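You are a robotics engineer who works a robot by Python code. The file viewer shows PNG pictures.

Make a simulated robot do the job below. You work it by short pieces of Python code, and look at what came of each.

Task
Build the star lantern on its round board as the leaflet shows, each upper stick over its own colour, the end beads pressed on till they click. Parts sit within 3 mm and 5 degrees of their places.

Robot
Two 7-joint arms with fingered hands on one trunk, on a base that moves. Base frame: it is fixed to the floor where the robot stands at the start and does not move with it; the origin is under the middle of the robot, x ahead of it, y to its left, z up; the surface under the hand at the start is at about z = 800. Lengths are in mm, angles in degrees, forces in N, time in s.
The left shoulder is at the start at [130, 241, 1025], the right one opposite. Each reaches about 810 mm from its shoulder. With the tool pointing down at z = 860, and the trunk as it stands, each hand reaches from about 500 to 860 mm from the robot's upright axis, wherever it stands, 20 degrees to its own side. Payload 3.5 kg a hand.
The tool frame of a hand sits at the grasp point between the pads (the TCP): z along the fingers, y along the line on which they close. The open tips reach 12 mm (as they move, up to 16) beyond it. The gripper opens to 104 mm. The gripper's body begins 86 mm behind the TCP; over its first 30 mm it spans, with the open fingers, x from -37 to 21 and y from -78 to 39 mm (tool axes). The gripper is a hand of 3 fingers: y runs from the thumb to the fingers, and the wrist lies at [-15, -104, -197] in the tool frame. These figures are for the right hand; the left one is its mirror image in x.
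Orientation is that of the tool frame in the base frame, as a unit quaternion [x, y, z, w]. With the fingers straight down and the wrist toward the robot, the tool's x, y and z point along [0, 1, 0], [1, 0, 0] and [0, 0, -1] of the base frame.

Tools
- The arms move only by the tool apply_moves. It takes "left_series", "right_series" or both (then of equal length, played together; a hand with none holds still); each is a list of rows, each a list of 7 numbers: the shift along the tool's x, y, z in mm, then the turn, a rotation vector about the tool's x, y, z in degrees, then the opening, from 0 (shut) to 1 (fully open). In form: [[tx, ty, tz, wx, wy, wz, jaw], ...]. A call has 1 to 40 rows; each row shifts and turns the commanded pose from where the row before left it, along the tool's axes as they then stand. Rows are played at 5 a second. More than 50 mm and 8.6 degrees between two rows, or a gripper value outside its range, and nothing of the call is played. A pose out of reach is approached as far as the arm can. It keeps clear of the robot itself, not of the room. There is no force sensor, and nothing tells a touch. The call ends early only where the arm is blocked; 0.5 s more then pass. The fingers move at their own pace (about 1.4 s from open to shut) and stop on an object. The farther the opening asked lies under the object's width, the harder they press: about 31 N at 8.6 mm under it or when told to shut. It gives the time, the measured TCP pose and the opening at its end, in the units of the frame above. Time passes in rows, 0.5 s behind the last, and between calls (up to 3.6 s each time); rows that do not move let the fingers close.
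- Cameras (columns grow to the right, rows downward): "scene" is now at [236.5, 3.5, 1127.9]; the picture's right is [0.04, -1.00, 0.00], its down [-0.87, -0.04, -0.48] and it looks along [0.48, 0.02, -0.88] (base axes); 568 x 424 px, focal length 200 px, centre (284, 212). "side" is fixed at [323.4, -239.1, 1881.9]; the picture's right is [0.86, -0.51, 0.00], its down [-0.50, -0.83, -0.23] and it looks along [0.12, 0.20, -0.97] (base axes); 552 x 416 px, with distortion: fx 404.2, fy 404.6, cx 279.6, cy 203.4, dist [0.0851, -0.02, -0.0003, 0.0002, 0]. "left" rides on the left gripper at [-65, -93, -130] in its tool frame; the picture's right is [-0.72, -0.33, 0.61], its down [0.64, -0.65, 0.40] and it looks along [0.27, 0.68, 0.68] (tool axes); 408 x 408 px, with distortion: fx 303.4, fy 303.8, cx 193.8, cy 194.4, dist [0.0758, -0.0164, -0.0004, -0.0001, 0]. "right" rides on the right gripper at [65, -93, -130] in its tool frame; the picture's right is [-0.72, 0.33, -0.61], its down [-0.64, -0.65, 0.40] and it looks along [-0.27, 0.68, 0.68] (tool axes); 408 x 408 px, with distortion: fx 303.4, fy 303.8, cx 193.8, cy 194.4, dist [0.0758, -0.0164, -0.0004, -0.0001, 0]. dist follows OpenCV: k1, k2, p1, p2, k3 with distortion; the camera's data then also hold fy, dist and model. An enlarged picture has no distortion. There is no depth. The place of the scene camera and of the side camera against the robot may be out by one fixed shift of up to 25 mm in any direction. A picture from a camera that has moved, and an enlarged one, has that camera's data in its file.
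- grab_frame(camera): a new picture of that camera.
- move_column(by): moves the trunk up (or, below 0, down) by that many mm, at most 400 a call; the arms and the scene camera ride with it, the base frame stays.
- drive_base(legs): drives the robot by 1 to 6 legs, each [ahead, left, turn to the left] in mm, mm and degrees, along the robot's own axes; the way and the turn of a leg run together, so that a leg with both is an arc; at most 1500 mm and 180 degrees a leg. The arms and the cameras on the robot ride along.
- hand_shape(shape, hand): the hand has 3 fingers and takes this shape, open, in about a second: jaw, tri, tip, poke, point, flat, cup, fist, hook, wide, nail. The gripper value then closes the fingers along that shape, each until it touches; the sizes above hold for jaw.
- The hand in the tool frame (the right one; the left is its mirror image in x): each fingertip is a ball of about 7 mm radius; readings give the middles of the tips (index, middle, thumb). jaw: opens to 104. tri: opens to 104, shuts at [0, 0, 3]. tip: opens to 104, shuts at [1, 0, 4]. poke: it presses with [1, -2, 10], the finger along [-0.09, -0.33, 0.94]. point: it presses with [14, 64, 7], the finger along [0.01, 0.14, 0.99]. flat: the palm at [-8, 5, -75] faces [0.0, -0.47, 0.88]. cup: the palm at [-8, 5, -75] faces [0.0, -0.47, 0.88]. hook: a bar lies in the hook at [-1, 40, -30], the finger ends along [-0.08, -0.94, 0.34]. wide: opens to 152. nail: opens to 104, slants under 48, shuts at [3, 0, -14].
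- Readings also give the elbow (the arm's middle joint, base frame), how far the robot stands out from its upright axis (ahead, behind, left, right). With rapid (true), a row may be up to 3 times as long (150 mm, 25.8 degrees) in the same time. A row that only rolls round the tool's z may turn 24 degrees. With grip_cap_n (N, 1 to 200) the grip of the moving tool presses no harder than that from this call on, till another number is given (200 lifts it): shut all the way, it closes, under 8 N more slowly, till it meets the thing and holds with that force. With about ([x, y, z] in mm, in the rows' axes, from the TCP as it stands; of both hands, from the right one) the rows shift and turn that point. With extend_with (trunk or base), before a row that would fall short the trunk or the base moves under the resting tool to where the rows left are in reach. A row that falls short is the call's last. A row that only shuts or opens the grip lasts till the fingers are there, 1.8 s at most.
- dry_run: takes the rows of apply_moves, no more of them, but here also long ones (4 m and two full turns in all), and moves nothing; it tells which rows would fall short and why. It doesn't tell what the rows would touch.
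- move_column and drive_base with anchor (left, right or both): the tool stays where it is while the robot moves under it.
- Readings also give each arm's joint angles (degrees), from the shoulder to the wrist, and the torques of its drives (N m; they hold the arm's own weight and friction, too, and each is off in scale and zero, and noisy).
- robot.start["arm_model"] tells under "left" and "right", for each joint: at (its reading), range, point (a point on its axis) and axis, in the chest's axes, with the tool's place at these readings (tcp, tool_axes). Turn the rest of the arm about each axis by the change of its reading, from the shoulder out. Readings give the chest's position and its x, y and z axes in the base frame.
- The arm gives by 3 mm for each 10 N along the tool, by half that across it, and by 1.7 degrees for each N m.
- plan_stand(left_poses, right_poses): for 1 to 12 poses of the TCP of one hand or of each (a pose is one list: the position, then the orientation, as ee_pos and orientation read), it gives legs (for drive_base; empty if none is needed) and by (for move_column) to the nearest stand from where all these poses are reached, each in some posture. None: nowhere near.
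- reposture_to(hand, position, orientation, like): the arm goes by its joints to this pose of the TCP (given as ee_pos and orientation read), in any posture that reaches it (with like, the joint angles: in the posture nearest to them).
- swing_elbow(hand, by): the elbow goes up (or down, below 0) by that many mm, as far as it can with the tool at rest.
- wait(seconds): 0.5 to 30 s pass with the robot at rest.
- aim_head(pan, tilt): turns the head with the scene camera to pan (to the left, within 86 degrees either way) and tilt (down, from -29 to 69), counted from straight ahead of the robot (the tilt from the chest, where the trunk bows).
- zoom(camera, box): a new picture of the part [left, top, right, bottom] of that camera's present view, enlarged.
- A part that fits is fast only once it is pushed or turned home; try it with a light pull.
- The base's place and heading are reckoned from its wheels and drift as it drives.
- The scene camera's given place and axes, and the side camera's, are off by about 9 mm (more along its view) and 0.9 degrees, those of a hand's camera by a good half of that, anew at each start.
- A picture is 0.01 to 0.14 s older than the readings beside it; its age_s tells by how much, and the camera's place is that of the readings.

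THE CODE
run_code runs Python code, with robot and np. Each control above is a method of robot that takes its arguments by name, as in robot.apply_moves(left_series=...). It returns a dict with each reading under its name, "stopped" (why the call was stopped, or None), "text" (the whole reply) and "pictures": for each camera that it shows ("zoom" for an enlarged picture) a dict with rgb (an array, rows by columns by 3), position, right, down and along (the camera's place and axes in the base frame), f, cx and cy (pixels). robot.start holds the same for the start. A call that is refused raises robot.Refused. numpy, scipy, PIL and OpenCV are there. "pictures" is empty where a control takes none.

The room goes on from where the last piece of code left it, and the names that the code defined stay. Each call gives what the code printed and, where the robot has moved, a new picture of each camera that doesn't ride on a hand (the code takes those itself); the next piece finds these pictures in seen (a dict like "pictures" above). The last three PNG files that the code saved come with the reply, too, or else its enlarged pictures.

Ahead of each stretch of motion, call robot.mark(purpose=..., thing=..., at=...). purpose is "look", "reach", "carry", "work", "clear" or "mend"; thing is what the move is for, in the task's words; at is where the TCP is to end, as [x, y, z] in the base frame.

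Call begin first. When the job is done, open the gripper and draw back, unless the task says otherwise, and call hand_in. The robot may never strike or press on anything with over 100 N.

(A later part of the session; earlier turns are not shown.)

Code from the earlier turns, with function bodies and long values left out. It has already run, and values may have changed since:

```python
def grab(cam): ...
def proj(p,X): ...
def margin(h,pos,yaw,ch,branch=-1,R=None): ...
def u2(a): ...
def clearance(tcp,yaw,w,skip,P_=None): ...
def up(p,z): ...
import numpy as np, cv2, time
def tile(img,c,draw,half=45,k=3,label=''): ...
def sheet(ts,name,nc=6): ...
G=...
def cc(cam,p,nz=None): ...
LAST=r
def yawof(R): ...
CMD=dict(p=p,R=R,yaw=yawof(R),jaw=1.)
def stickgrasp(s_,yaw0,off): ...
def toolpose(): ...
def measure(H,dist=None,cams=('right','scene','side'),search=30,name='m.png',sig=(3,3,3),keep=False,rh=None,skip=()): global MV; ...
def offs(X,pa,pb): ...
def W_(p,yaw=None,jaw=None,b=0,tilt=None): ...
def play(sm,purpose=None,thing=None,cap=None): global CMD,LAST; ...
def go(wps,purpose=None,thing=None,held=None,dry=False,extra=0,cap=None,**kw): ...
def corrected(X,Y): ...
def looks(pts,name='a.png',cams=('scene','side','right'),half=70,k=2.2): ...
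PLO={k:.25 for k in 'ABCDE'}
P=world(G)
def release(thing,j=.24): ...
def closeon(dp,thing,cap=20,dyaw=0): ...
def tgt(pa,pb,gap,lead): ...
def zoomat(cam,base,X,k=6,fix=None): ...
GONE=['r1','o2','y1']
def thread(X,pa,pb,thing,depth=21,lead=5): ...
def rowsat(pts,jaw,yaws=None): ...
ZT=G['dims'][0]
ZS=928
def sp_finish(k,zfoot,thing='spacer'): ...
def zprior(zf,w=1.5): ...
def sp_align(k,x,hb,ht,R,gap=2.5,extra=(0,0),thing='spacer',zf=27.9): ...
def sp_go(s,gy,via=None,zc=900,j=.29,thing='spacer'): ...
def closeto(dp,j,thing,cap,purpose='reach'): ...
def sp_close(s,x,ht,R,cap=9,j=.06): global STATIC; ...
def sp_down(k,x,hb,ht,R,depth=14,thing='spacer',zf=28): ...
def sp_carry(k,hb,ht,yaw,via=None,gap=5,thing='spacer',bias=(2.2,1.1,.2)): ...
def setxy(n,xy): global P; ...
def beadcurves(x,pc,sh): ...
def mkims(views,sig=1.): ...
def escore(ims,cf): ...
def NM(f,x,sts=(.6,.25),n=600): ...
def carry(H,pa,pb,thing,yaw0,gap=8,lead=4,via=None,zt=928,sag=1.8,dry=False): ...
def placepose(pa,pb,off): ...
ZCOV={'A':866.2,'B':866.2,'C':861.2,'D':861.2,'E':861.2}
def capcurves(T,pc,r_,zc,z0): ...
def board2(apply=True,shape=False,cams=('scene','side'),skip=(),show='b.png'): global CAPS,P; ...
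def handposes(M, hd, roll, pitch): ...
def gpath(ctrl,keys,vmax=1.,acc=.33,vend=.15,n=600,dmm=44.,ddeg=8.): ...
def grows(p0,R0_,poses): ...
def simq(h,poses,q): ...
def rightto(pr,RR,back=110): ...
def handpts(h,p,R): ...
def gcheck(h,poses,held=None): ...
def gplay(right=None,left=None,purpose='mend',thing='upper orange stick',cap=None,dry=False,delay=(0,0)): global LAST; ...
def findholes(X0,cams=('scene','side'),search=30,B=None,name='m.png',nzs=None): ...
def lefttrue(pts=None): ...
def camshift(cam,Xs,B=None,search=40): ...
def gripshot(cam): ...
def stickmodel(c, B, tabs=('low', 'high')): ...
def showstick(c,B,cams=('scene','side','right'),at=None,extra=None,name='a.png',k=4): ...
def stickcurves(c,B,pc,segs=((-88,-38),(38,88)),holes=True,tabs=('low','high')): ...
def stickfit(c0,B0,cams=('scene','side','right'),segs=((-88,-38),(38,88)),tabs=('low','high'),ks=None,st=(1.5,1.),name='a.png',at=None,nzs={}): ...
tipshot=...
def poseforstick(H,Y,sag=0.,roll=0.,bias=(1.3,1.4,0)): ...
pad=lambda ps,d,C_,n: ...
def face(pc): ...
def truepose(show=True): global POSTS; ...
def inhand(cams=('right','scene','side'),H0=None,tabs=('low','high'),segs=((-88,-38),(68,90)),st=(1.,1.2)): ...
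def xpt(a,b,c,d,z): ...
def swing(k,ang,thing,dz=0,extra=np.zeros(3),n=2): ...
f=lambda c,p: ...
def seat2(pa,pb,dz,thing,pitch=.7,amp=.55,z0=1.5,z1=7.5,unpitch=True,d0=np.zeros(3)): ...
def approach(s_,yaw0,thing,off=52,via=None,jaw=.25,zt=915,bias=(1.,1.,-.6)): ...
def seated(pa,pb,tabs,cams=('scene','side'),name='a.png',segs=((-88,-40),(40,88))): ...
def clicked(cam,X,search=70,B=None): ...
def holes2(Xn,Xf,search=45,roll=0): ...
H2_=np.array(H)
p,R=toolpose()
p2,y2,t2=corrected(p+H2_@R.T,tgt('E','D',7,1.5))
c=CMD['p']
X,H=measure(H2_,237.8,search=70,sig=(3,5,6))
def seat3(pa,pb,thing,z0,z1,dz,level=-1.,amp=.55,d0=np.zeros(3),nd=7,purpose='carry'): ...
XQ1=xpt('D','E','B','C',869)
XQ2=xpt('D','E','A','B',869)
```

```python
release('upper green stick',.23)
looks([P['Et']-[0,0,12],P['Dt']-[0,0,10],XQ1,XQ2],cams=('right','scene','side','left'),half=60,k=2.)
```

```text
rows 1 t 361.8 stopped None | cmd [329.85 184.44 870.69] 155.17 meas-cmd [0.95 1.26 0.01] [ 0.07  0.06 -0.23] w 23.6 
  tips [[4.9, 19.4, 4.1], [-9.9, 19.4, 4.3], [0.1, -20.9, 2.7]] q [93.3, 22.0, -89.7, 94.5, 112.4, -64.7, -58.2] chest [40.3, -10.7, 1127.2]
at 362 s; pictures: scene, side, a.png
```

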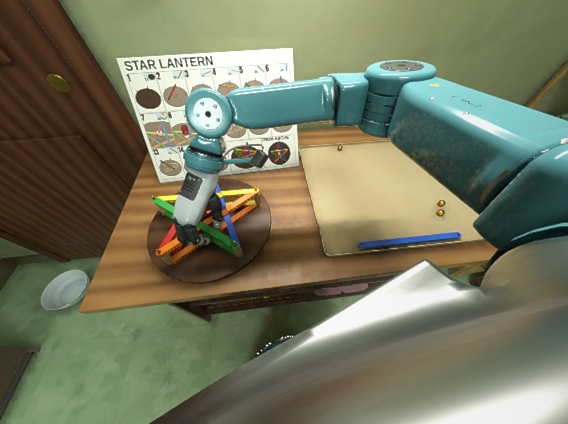

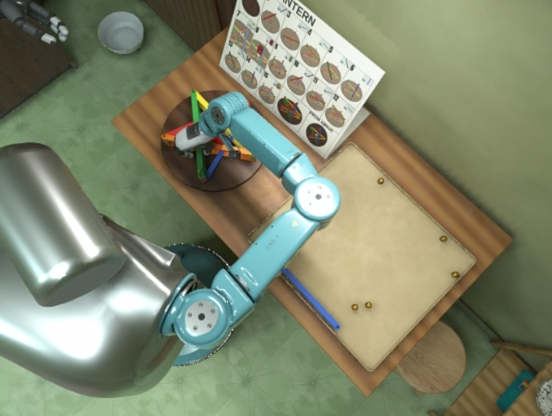

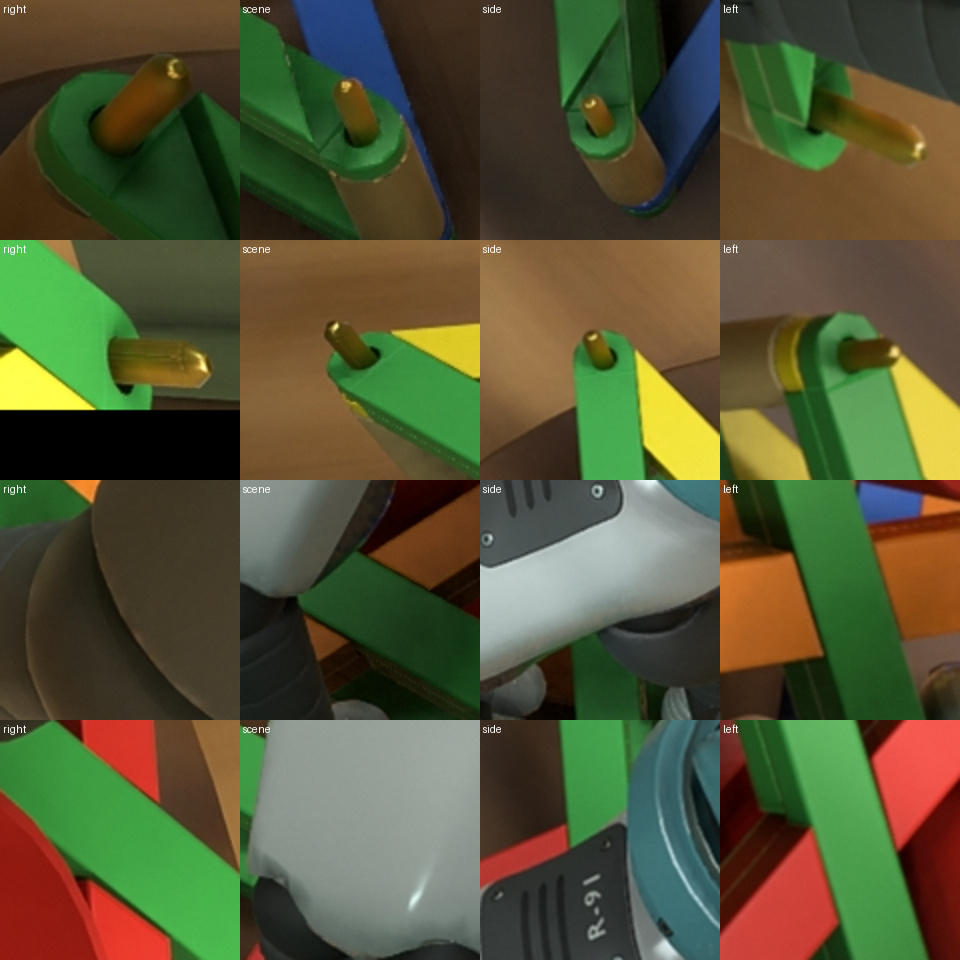

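```python
ZCOV.update(D=871.2,E=866.2);PLO['D']=.88;PLO['E']=.80
gp,gy=stickgrasp('b2',191,61);print(gp,gy)
ax=u2(gy+90);ay=u2(gy);m_=up((P['b2f']+P['b2n'])/2,ZT)
ts=[]
for cam in ('side','scene'):
    b=grab(cam)
    for s in (-61,61,110):
        X=m_+ax*s;z=zoomat(cam,b,X+[0,0,5],k=8 if cam=='side' else 6);pc=cc(cam,z);cur=[]
        for lat,col in ((7,(0,255,255)),(17,(255,0,255)),(27,(255,0,0))):
            cur.append((proj(pc,np.array([X+ax*t+ay*lat+[0,0,9.5] for t in np.linspace(-25,25,14)])),col))
        ts.append(tile(z['rgb'],proj(pc,X+ay*12+[0,0,8])[0],cur,half=110,k=2,label='%s %d'%(cam,s)))
sheet(ts,'a.png',3)
```

```text
[ 393.  -322.4  804.5] 191.43480503773003
at 362 s; pictures: a.png
```

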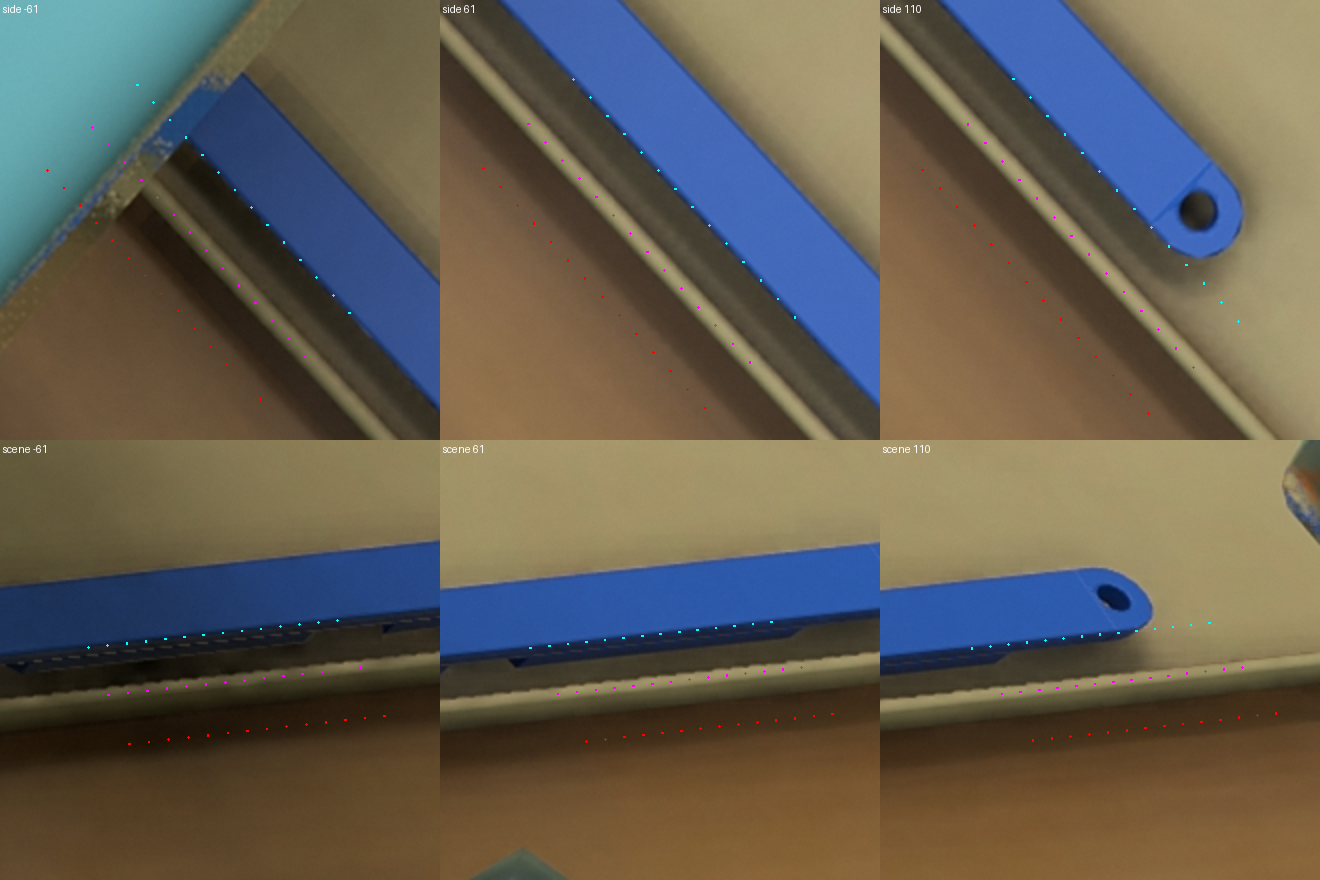

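```python
import inspect
bs=grab('scene');bd=grab('side')
from PIL import Image
Image.fromarray(bs['rgb']).resize((1136,848),Image.LANCZOS).save('a.png')
Image.fromarray(bd['rgb']).resize((1104,832),Image.LANCZOS).save('b.png')
looks([P['b2f'],(P['b2f']+P['b2n'])/2,P['b2n']],'c.png',cams=('scene','side'),half=110,k=1.8)
print(G)
```

```text
{'side': array([-8.4, 11.7,  1.3, -0.1,  0.5,  0.7]), 'scene': array([-2.9,  8.4, -9.6, -0.2, -0.1,  0.1]), 'right': array([ 4.3,  0.3, -4.9, -0.3, -0.1,  0.2]), 'left': array([-0.2,  0.3, -0. ,  0.2,  0. , -0.2]), 'sh': array([-13.9,  -3.1,  -9.7]), 'drift': array([ 0.5,  0.5, -0.6]), 'dims': array([804.5,  10. ,  35. ,  15.6, 237.8]), 'board': array([391.9, 218.5, 816.2,  11.4,  64. ,   4.7]), 'xy': array([ 718.8, -358.6,  485.8, -405.8,  781.9, -381.8,  550.5, -436.4,  679.6, -170.7,  446.3, -216.6,  387.8,  -84.5,  434.9, -317.5,  746.4, -256.8,  515.2, -312.6,  666.3, -448.4,  428.7, -457.5,
        723.7, -216.8,  488.7, -252.8,  761. , -290.9,  530.7, -350.2,  635.1,  -28.7,  433.5, -154.6,  357.3, -146.1,  404.4, -379.1,  675.5, -133.3,  711.2, -178.7,  516.9, -175.9,  469.9, -181.6,
        789.3, -411.2,  717.3, -125.1,  764.9, -340.4,  730.5, -429.2,  501.1, -377.1,  468.9, -363.4])}
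at 362 s; pictures: a.png, b.png, c.png
```

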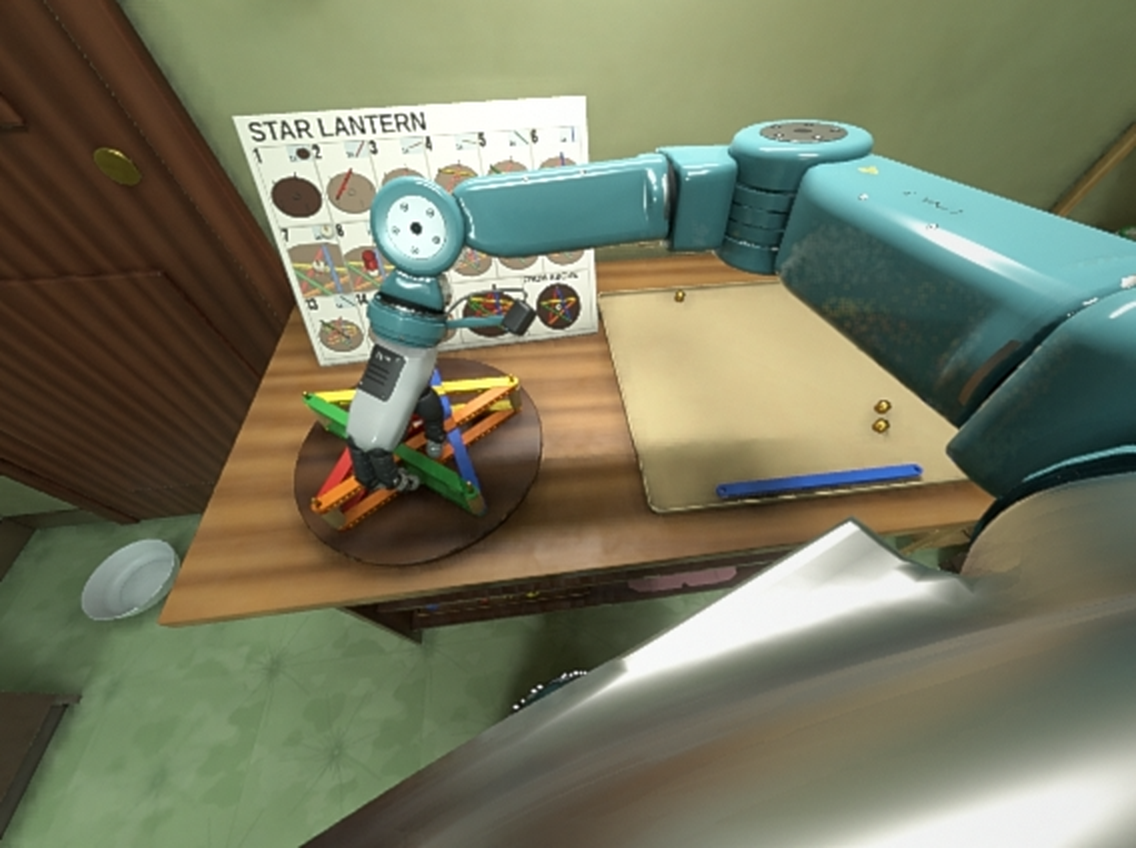

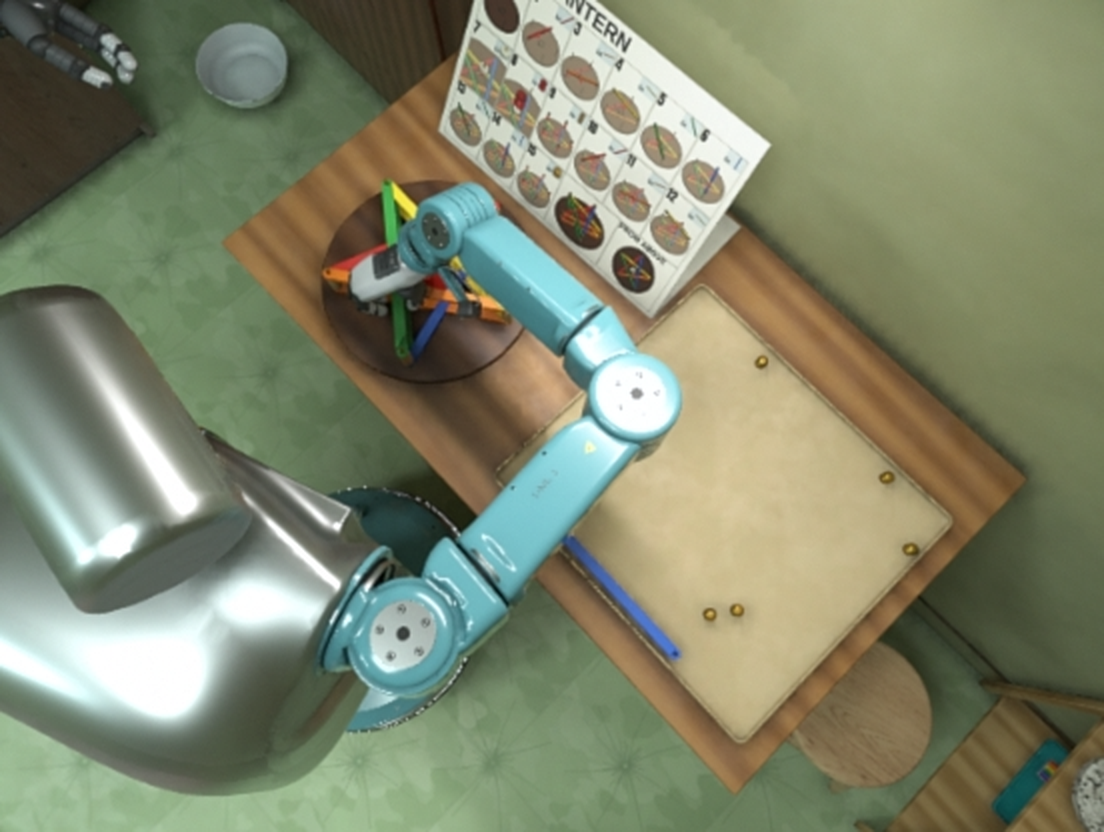

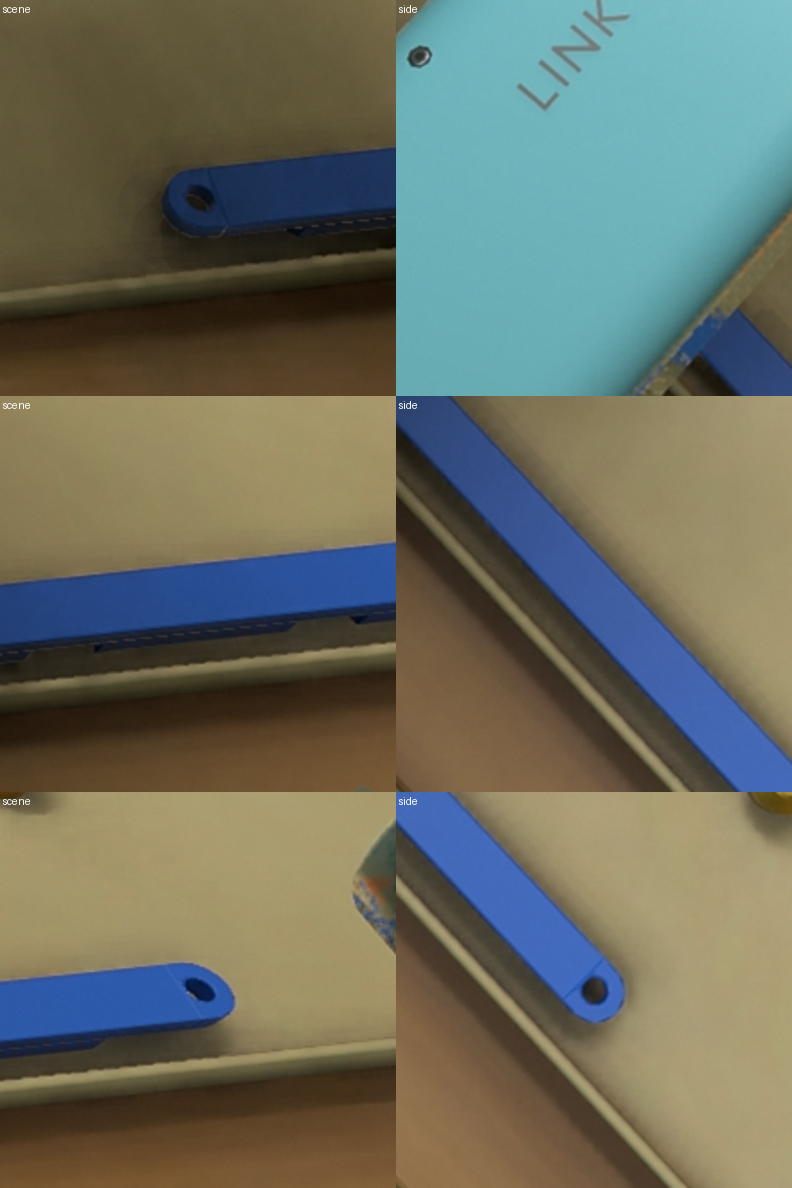

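```python
chn=(np.array(LAST['chest position']),np.array(LAST['chest axes']).T)
m=(P['b2f']+P['b2n'])/2;ax=(P['b2f']-P['b2n'])/237.76;inw=np.array([ax[1],-ax[0],0])
print(m,ax,inw)
def mg(p,y):
    r=margin('right',np.array(p,float),y,chn);return np.round(r[0] if isinstance(r,tuple) else r,1)
for off in (-61,0,61):
    for sh in (0,22):
        p=up(m+off*ax+sh*inw,818)
        print('along(+f)',off,'shift',sh,p.round(0),[(y,mg(p,y)) for y in (175,183,191,199,207)])
dEA=(P['At']-P['Et'])/237.76;mEA=(P['At']+P['Et'])/2;print(np.degrees(np.arctan2(dEA[1],dEA[0])))
for off in (-61,61):
    for z in (870,900,928):
        p=up(mEA+off*dEA,z);print(off,p.round(0),[(y,mg(p,y)) for y in (115,119.4,124)])
```

```text
[ 380.9 -262.6  814.6] [-0.2  1.   0. ] [1.  0.2 0. ]
along(+f) -61 shift 0 [ 393. -322.  818.] [(175, np.float64(26.5)), (183, np.float64(25.0)), (191, np.float64(23.2)), (199, np.float64(21.2)), (207, np.float64(18.9))]
along(+f) -61 shift 22 [ 415. -318.  818.] [(175, np.float64(31.0)), (183, np.float64(29.1)), (191, np.float64(26.6)), (199, np.float64(23.9)), (207, np.float64(20.3))]
along(+f) 0 shift 0 [ 381. -263.  818.] [(175, np.float64(20.3)), (183, np.float64(19.4)), (191, np.float64(18.2)), (199, np.float64(16.8)), (207, np.float64(15.1))]
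along(+f) 0 shift 22 [ 402. -258.  818.] [(175, np.float64(25.0)), (183, np.float64(24.1)), (191, np.float64(23.0)), (199, np.float64(21.5)), (207, np.float64(19.8))]
along(+f) 61 shift 0 [ 369. -203.  818.] [(175, np.float64(16.6)), (183, np.float64(16.4)), (191, np.float64(15.9)), (199, np.float64(15.1)), (207, np.float64(14.0))]
along(+f) 61 shift 22 [ 390. -198.  818.] [(175, np.float64(21.4)), (183, np.float64(21.2)), (191, np.float64(20.7)), (199, np.float64(19.9)), (207, np.float64(18.8))]
29.43770999247045
-61 [358. 155. 870.] [(115, np.float64(29.0)), (119.4, np.float64(31.0)), (124, np.float64(33.1))]
-61 [358. 155. 900.] [(115, np.float64(28.1)), (119.4, np.float64(30.1)), (124, np.float64(32.2))]
-61 [358. 155. 928.] [(115, np.float64(27.9)), (119.4, np.float64(29.9)), (124, np.float64(32.0))]
61 [464. 215. 870.] [(115, np.float64(49.7)), (119.4, np.float64(48.6)), (124, np.float64(47.3))]
61 [464. 215. 900.] [(115, np.float64(50.1)), (119.4, np.float64(49.0)), (124, np.float64(47.6))]
61 [464. 215. 928.] [(115, np.float64(50.2)), (119.4, np.float64(49.1)), (124, np.float64(47.7))]
at 362 s; pictures: none, as the robot has not moved
```

```python
gp,gy=stickgrasp('b2',191,61);outw=u2(gy);print(gp,gy,outw)
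c=CMD['p'];g=up(gp+outw*(11.5-20.4),830.)-np.array([1.,1.,-.6])
wps=[W_(up(c,898),jaw=CMD['jaw'],b=8),W_(up(c,ZS),tilt=[0,0],b=26),W_(up(g,915),gy,.25,b=60),W_(g,gy,.25)]
go(wps,'reach','upper blue stick',vend=6)
tp,tR=truepose();print(tp,yawof(tR),LAST['right_fingertips'])
tips=np.array(LAST['right_fingertips']);W=tp+tips@tR.T;print('lateral of tips',(W-gp)@outw,'z',W[:,2])
tipshot('right',tp,tR,tips,('right','scene','side'),W[:2].mean(0)-[0,0,8],name='b.png')
```

```text
[ 393.  -322.4  804.5] 191.43480503773003 [-1.  -0.2  0. ]
rows 20 t 366.3 stopped None | cmd [ 400.68 -321.59  830.6 ] 191.43 meas-cmd [ 1.52  1.29 -0.7 ] [-0.04 -0.41 -0.24] w 25.2 
  tips [[5.9, 20.4, 3.6], [-10.9, 19.1, 4.4], [0.1, -20.9, 2.7]] q [85.1, 100.5, -95.8, 119.8, 104.9, -98.1, -141.2] chest [40.2, -10.8, 1127.6]
static ['b2n', 'b2f'] [ 0.03  0.35 -0.68 -0.03 -0.    0.03] 0.1 true [ 402.31 -320.54  828.24] true-cmd [ 1.63  1.05 -2.36] true-read [ 0.11 -0.24 -1.66]
[ 402.3 -320.5  828.2] -168.77095105761973 [[5.9, 20.4, 3.6], [-10.9, 19.1, 4.4], [0.1, -20.9, 2.7]]
lateral of tips [ 10.9   9.5 -30.5] z [824.5 823.7 825.7]
at 366 s; pictures: scene, side, b.png
```

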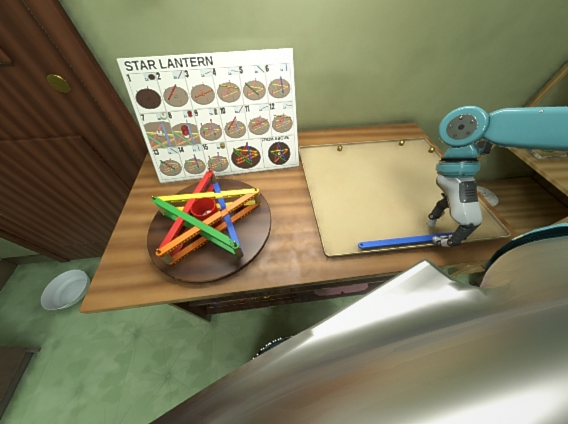

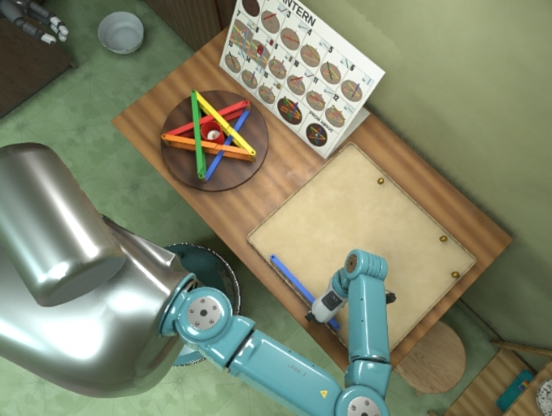

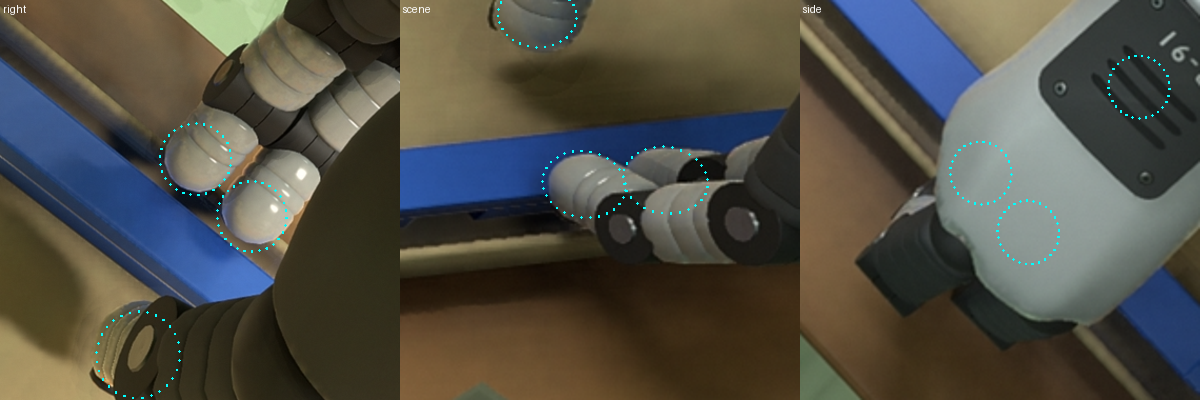

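```python
c=CMD['p'].copy();y0=CMD['yaw']
prof=[(0.8,-2.6,3),(0.9,-3.9,4.3),(-1.5,-4.2,4.6),(-5,-5.6,5.2),(-10,-7.4,6.2),(-15,-8.3,7.2),(-19,-8.6,8)]
sm=np.array([np.r_[c+outw*a+[0,0,z],y0+dy,.25,0,0] for a,z,dy in prof])
play(sm,'work','upper blue stick')
tips=np.array(LAST['right_fingertips']);p,R=toolpose();W=p+tips@R.T;print('lateral of tips',(W-gp)@outw,'z',W[:,2])
tipshot('right',p,R,tips,('right','scene','side'),W[:2].mean(0)-[0,0,2],name='b.png')
```

```text
rows 7 t 368.1 stopped None | cmd [ 419.3  -317.83  822.  ] 199.43 meas-cmd [ 2.5   1.93 -2.2 ] [-0.07 -0.09 -0.22] w 26.1 
  tips [[5.7, 19.2, 4.5], [-11.3, 19.6, 3.2], [0.1, -20.9, 2.7]] q [84.0, 95.7, -95.3, 116.9, 101.6, -99.8, -146.5] chest [40.6, -10.8, 1127.5]
lateral of tips [-11.3  -8.6 -50.3] z [815.3 816.6 817.1]
at 368 s; pictures: scene, side, b.png
```

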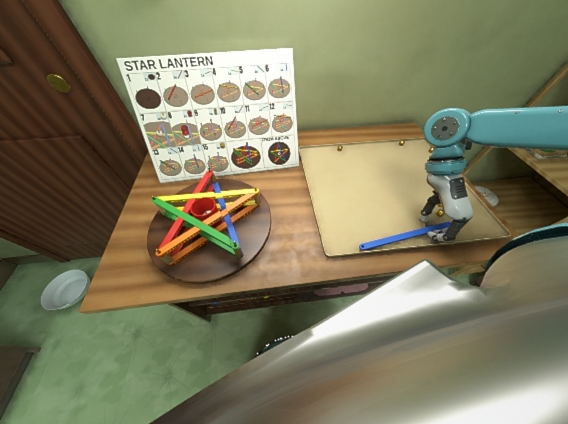

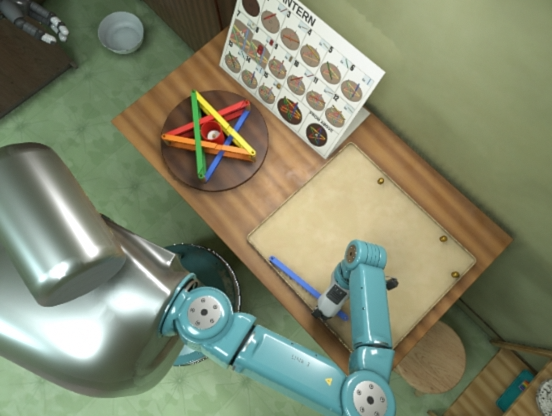

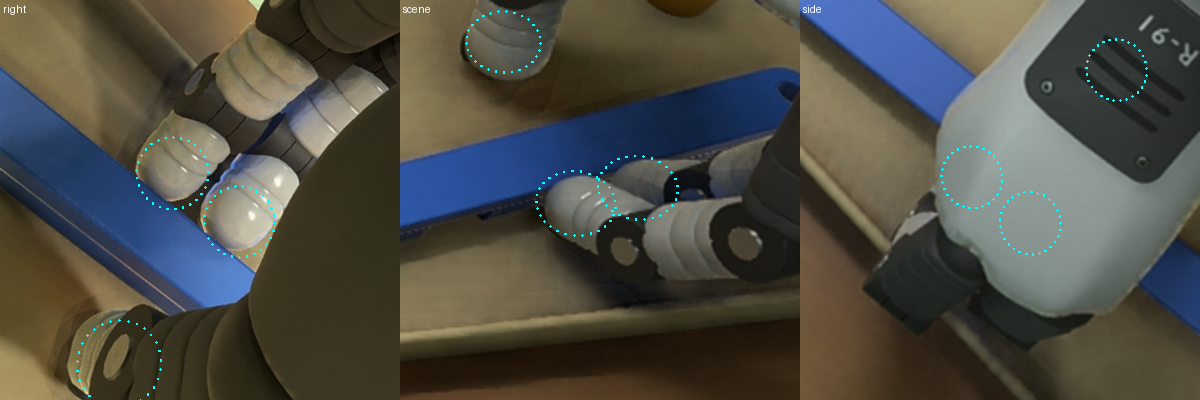

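```python
STATIC=[]
Xn0=P['b2n']-33*outw+ax*2;Xf0=P['b2f']+3*outw
try:
    Xs=findholes(np.array([Xn0,Xf0]),cams=('scene','side','right'),search=60)
    print(Xs,np.linalg.norm(Xs[0]-Xs[1]))
except Exception as e:
    import traceback;traceback.print_exc()
```

```text
2 [ 433.9 -371.9  813.4] 0.64
3 [ 354.  -148.1  814.5] 0.44
[[ 433.9 -371.9  813.4]
 [ 354.  -148.1  814.5]] 237.59013102903896
at 368 s; pictures: m.png
```

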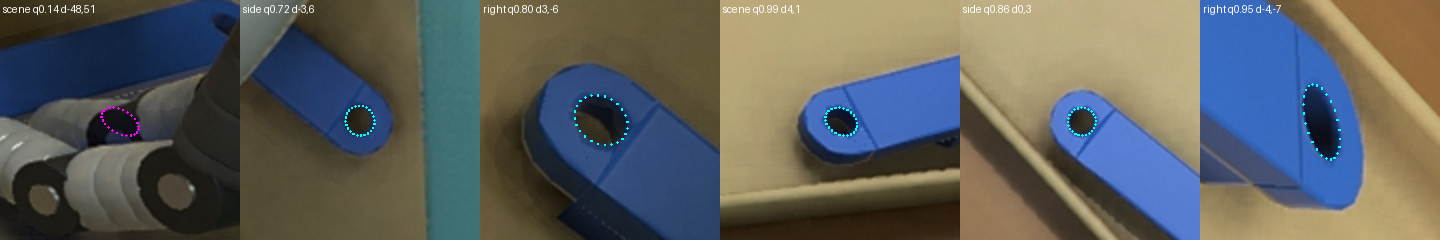

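```python
sp=np.array(cc('side',grab('side'))['position'])
def toz(X,z): return sp+(X-sp)*(z-sp[2])/(X[2]-sp[2])
n_=toz(Xs[0],814.55);f_=toz(Xs[1],814.55);u_=(n_-f_)/np.linalg.norm(n_-f_);m_=(n_+f_)/2
setxy('b2n',(m_+118.88*u_)[:2]);setxy('b2f',(m_-118.88*u_)[:2]);STATIC=['b2n','b2f']
gp,gy=stickgrasp('b2',199,61);print(gp,gy,clearance(gp,gy,26,GONE+['b2']))
tp,tR=truepose();d=up(gp,817.6)-tp;print('to go',d,'tool',d@tR,'yaw err',(yawof(tR)-gy+180)%360-180)
print('tilt of tool z',tR[:,2]*57.3)
```

```text
[ 414.4 -317.4  804.5] 199.63323817960978 (np.float64(48.6), 't', 'k5')
static ['b2n', 'b2f'] [-0.42 -0.16  0.47 -0.07 -0.02 -0.16] 0.2 true [ 420.68 -316.75  819.76] true-cmd [ 1.38  1.08 -2.24] true-read [-1.12 -0.85 -0.04]
to go [-6.3 -0.6 -2.2] tool [-1.4  6.1  2.1] yaw err -0.5705404917093801
tilt of tool z [  0.1  -0.1 -57.3]
at 368 s; pictures: 4598_zoom.png, 4599_zoom.png
```

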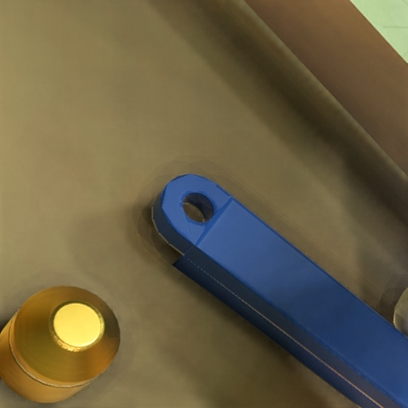

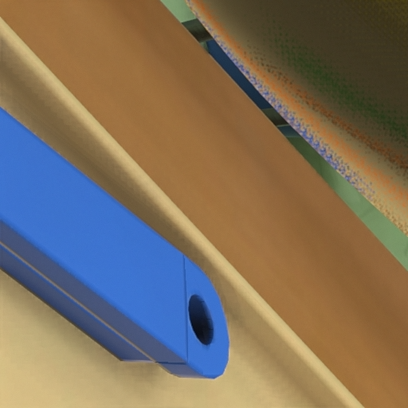

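```python
d=d-(d@tR[:,0])*tR[:,0]
STATIC=[];GONE.append('b2')
closeon(d,'upper blue stick',cap=20,dyaw=.5)
p,R=toolpose();H=(np.array([P['b2n'],P['b2f']])-p)@R;H[:,1]=0
X,H=measure(H,237.8,search=55);print(H)
```

```text
rows 3 t 369.8 stopped None | cmd [ 413.49 -319.84  819.85] 199.93 meas-cmd [ 0.91  1.44 -1.05] [ 0.03 -0.16 -0.3 ] w 7.7 
  tips [[7.5, 10.1, 3.7], [-11.9, 10.4, 4.3], [0.1, -13.3, 3.3]] q [83.5, 96.5, -95.6, 118.1, 101.0, -99.2, -146.7] chest [40.2, -10.8, 1127.6]
  right ['h0', 'h1'] max 0.1 [-0.3   0.64  0.47  0.01 -0.   -0.05]
  scene ['A', 'B', 'C', 'D', 'E', 'h0', 'h1'] max 2.3 [ 0.16 -0.25 -0.32  0.03  0.01 -0.  ]
  side ['A', 'B', 'C', 'D', 'E', 'h0', 'h1'] max 2.6 [0. 0. 0. 0. 0. 0.]
  world [[435.47, -371.65, 815.03], [352.4, -148.81, 814.42]] sd [[0.18, 0.16, 0.71], [0.19, 0.15, 0.66]] 
  tool [[57.94, -2.06, 4.26], [-179.85, 1.52, 4.79]]
[[  57.9   -2.1    4.3]
 [-179.9    1.5    4.8]]
at 370 s; pictures: scene, side, m.png
```

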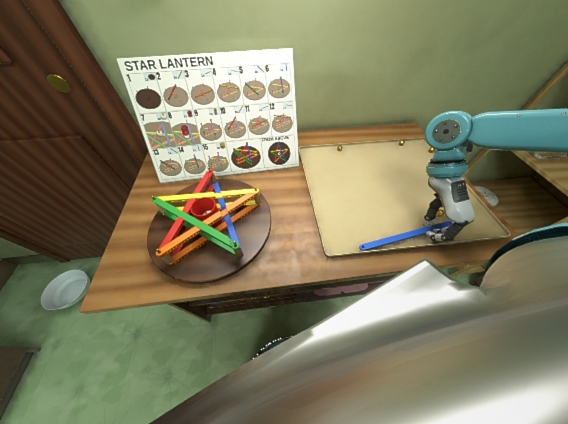

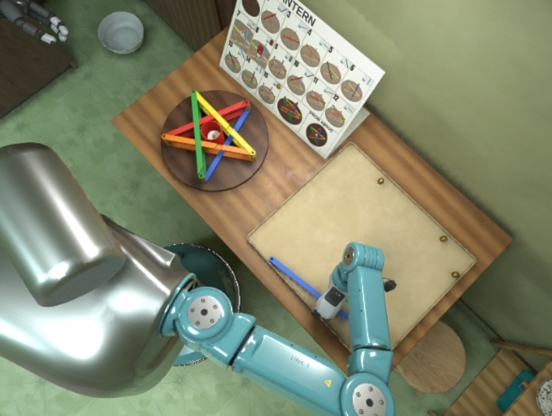

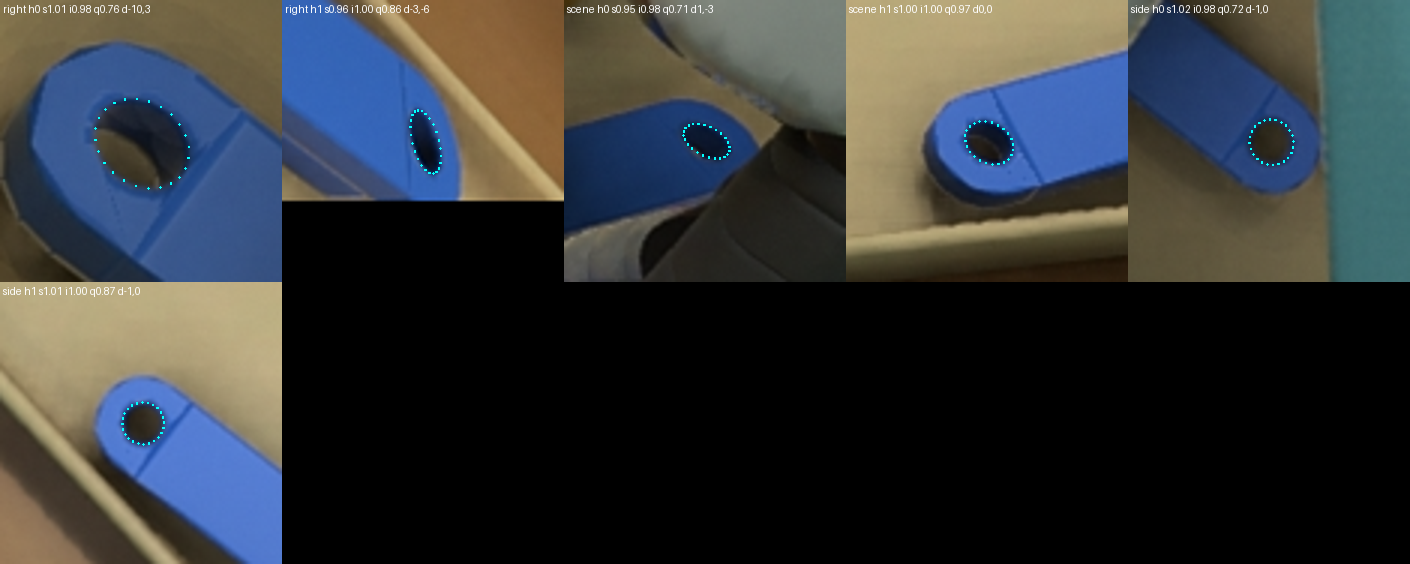

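```python
u_=(X[0]-X[1]);u_[2]=0;u_/=np.linalg.norm(u_);m_=up(X.mean(0),814.55)
Xl=np.array([m_+118.88*u_,m_-118.88*u_])
s_,n_,e_,b_=camshift('right',Xl);print('cam shift',s_,n_,e_,'read',toolpose()[0],'true',toolpose()[0]+s_)
tips=np.array(LAST['right_fingertips']);p,R=toolpose()
tipshot('right',p,R,tips,('right','scene'),p+R@[0,0,4],name='b.png')
Image.fromarray(gripshot('right')).resize((816,816),Image.LANCZOS).save('a.png')
```

```text
cam shift [-0.   0.7  0.6] 2 0.21941531305515127 read [ 414.4 -318.4  818.8] true [ 414.4 -317.7  819.4]
at 370 s; pictures: b.png, a.png
```

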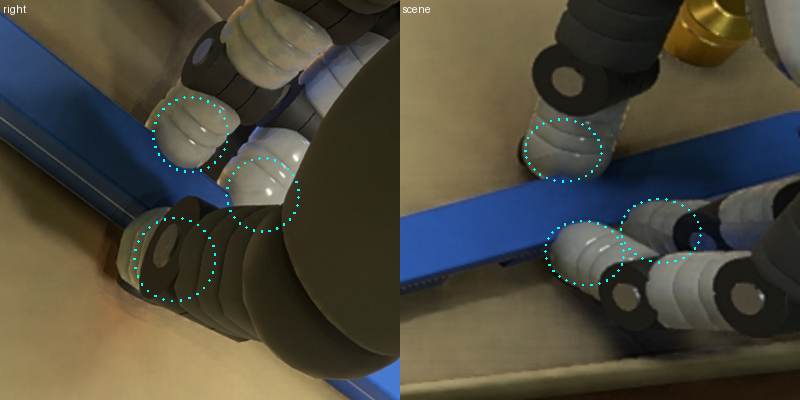

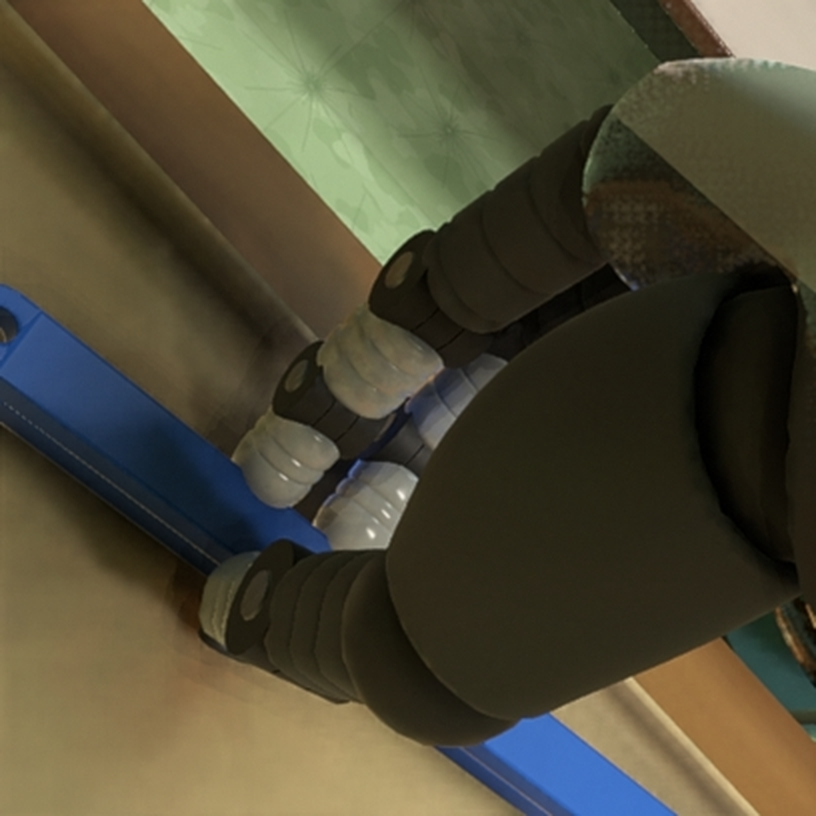

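```python
robot.mark(purpose='mend',thing='upper blue stick',at=(CMD['p']-[0,0,1.]).tolist())
c=CMD['p'].copy()
play(rowsat([c,c-[0,0,1.]-u2(CMD['yaw'])*.8],[.2,.2]),'mend','upper blue stick')
Xs=findholes(Xl,cams=('scene','side'),search=30)
n_=toz(Xs[0],814.55);f_=toz(Xs[1],814.55);u_=(n_-f_)/np.linalg.norm(n_-f_);m_=(n_+f_)/2;Xl=np.array([m_+118.88*u_,m_-118.88*u_])
s_,n_,e_,b_=camshift('right',Xl);tp=toolpose()[0]+s_;tR=toolpose()[1];print('cam shift',s_,n_,e_,'read',toolpose()[0],'true',tp,'H',(Xl-tp)@tR)
```

```text
rows 2 t 371.4 stopped None | cmd [ 414.24 -319.57  818.85] 199.93 meas-cmd [ 1.76  2.17 -1.35] [ 0.03 -0.16 -0.3 ] w 18.9 
  tips [[6.2, 17.7, 3.5], [-10.5, 16.7, 3.4], [-0.2, -19.2, 3.6]] q [83.5, 96.3, -95.7, 117.8, 101.0, -99.2, -146.8] chest [40.1, -10.7, 1127.6]
2 [ 435.3 -371.6  814.9] 0.05
2 [ 351.8 -149.   814.7] 0.2
cam shift [-0.4 -0.3  0.4] 2 0.43438114648199644 read [ 416.  -317.4  817.5] true [ 415.6 -317.7  817.9] H [[  57.4   -0.5    3.3]
 [-180.4    3.4    3.2]]
at 371 s; pictures: scene, side, m.png
```

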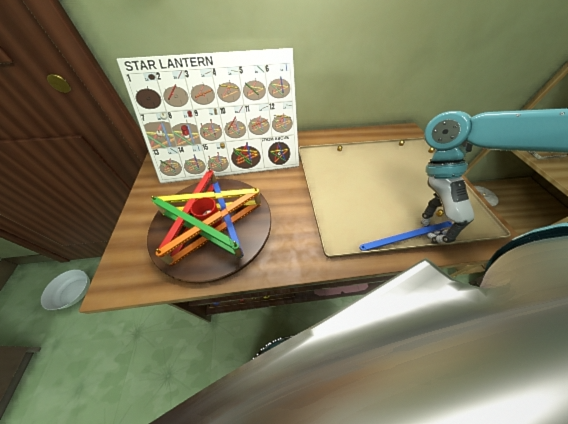

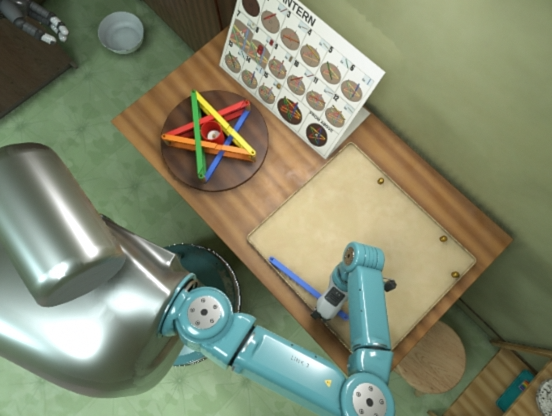

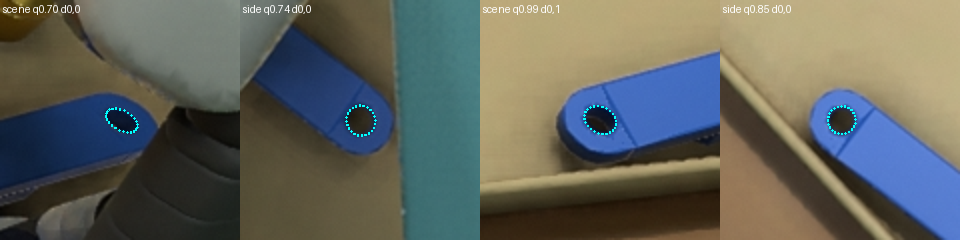

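```python
closeon(u2(CMD['yaw'])*.6-[0,0,.6],'upper blue stick',cap=20,dyaw=0)
X,H=measure((Xl-toolpose()[0])@toolpose()[1],237.8,search=40)
u_=(X[0]-X[1]);u_[2]=0;u_/=np.linalg.norm(u_);m_=up(X.mean(0),814.55);Xl=np.array([m_+118.88*u_,m_-118.88*u_])
s_,n_,e_,b_=camshift('right',Xl);tp=toolpose()[0]+s_;tR=toolpose()[1];print('cam shift',s_,n_,e_,'read',toolpose()[0],'true',tp,'H',(Xl-tp)@tR)
Image.fromarray(gripshot('right')).resize((816,816),Image.LANCZOS).save('a.png')
```

```text
rows 3 t 373.1 stopped None | cmd [ 413.68 -319.77  818.25] 199.93 meas-cmd [ 1.62  2.37 -0.75] [ 0.03 -0.16 -0.3 ] w 6.8 
  tips [[8.6, 9.7, 4.0], [-11.3, 10.9, 3.5], [-0.4, -12.8, 3.8]] q [83.4, 96.4, -95.7, 118.0, 101.0, -99.0, -146.7] chest [40.0, -10.7, 1127.6]
  right ['h0', 'h1'] max 0.0 [ 0.26 -0.48 -0.21 -0.03 -0.01 -0.02]
  scene ['A', 'B', 'C', 'D', 'E', 'h0', 'h1'] max 1.7 [ 0.02 -0.12  0.01  0.   -0.    0.02]
  side ['B', 'C', 'D', 'E', 'h0', 'h1'] max 2.6 [0. 0. 0. 0. 0. 0.]
  world [[436.06, -371.38, 815.08], [349.52, -149.9, 815.21]] sd [[0.18, 0.16, 0.69], [0.19, 0.14, 0.64]] 
  tool [[57.28, -1.34, 2.27], [-180.4, 5.84, 1.89]]
cam shift [ 0.2 -0.5 -0.9] 2 0.3365819817662441 read [ 415.3 -317.4  817.5] true [ 415.5 -317.9  816.6] H [[  57.3   -1.3    2.1]
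 [-180.4    5.8    1.9]]
at 373 s; pictures: scene, side, m.png, a.png
```

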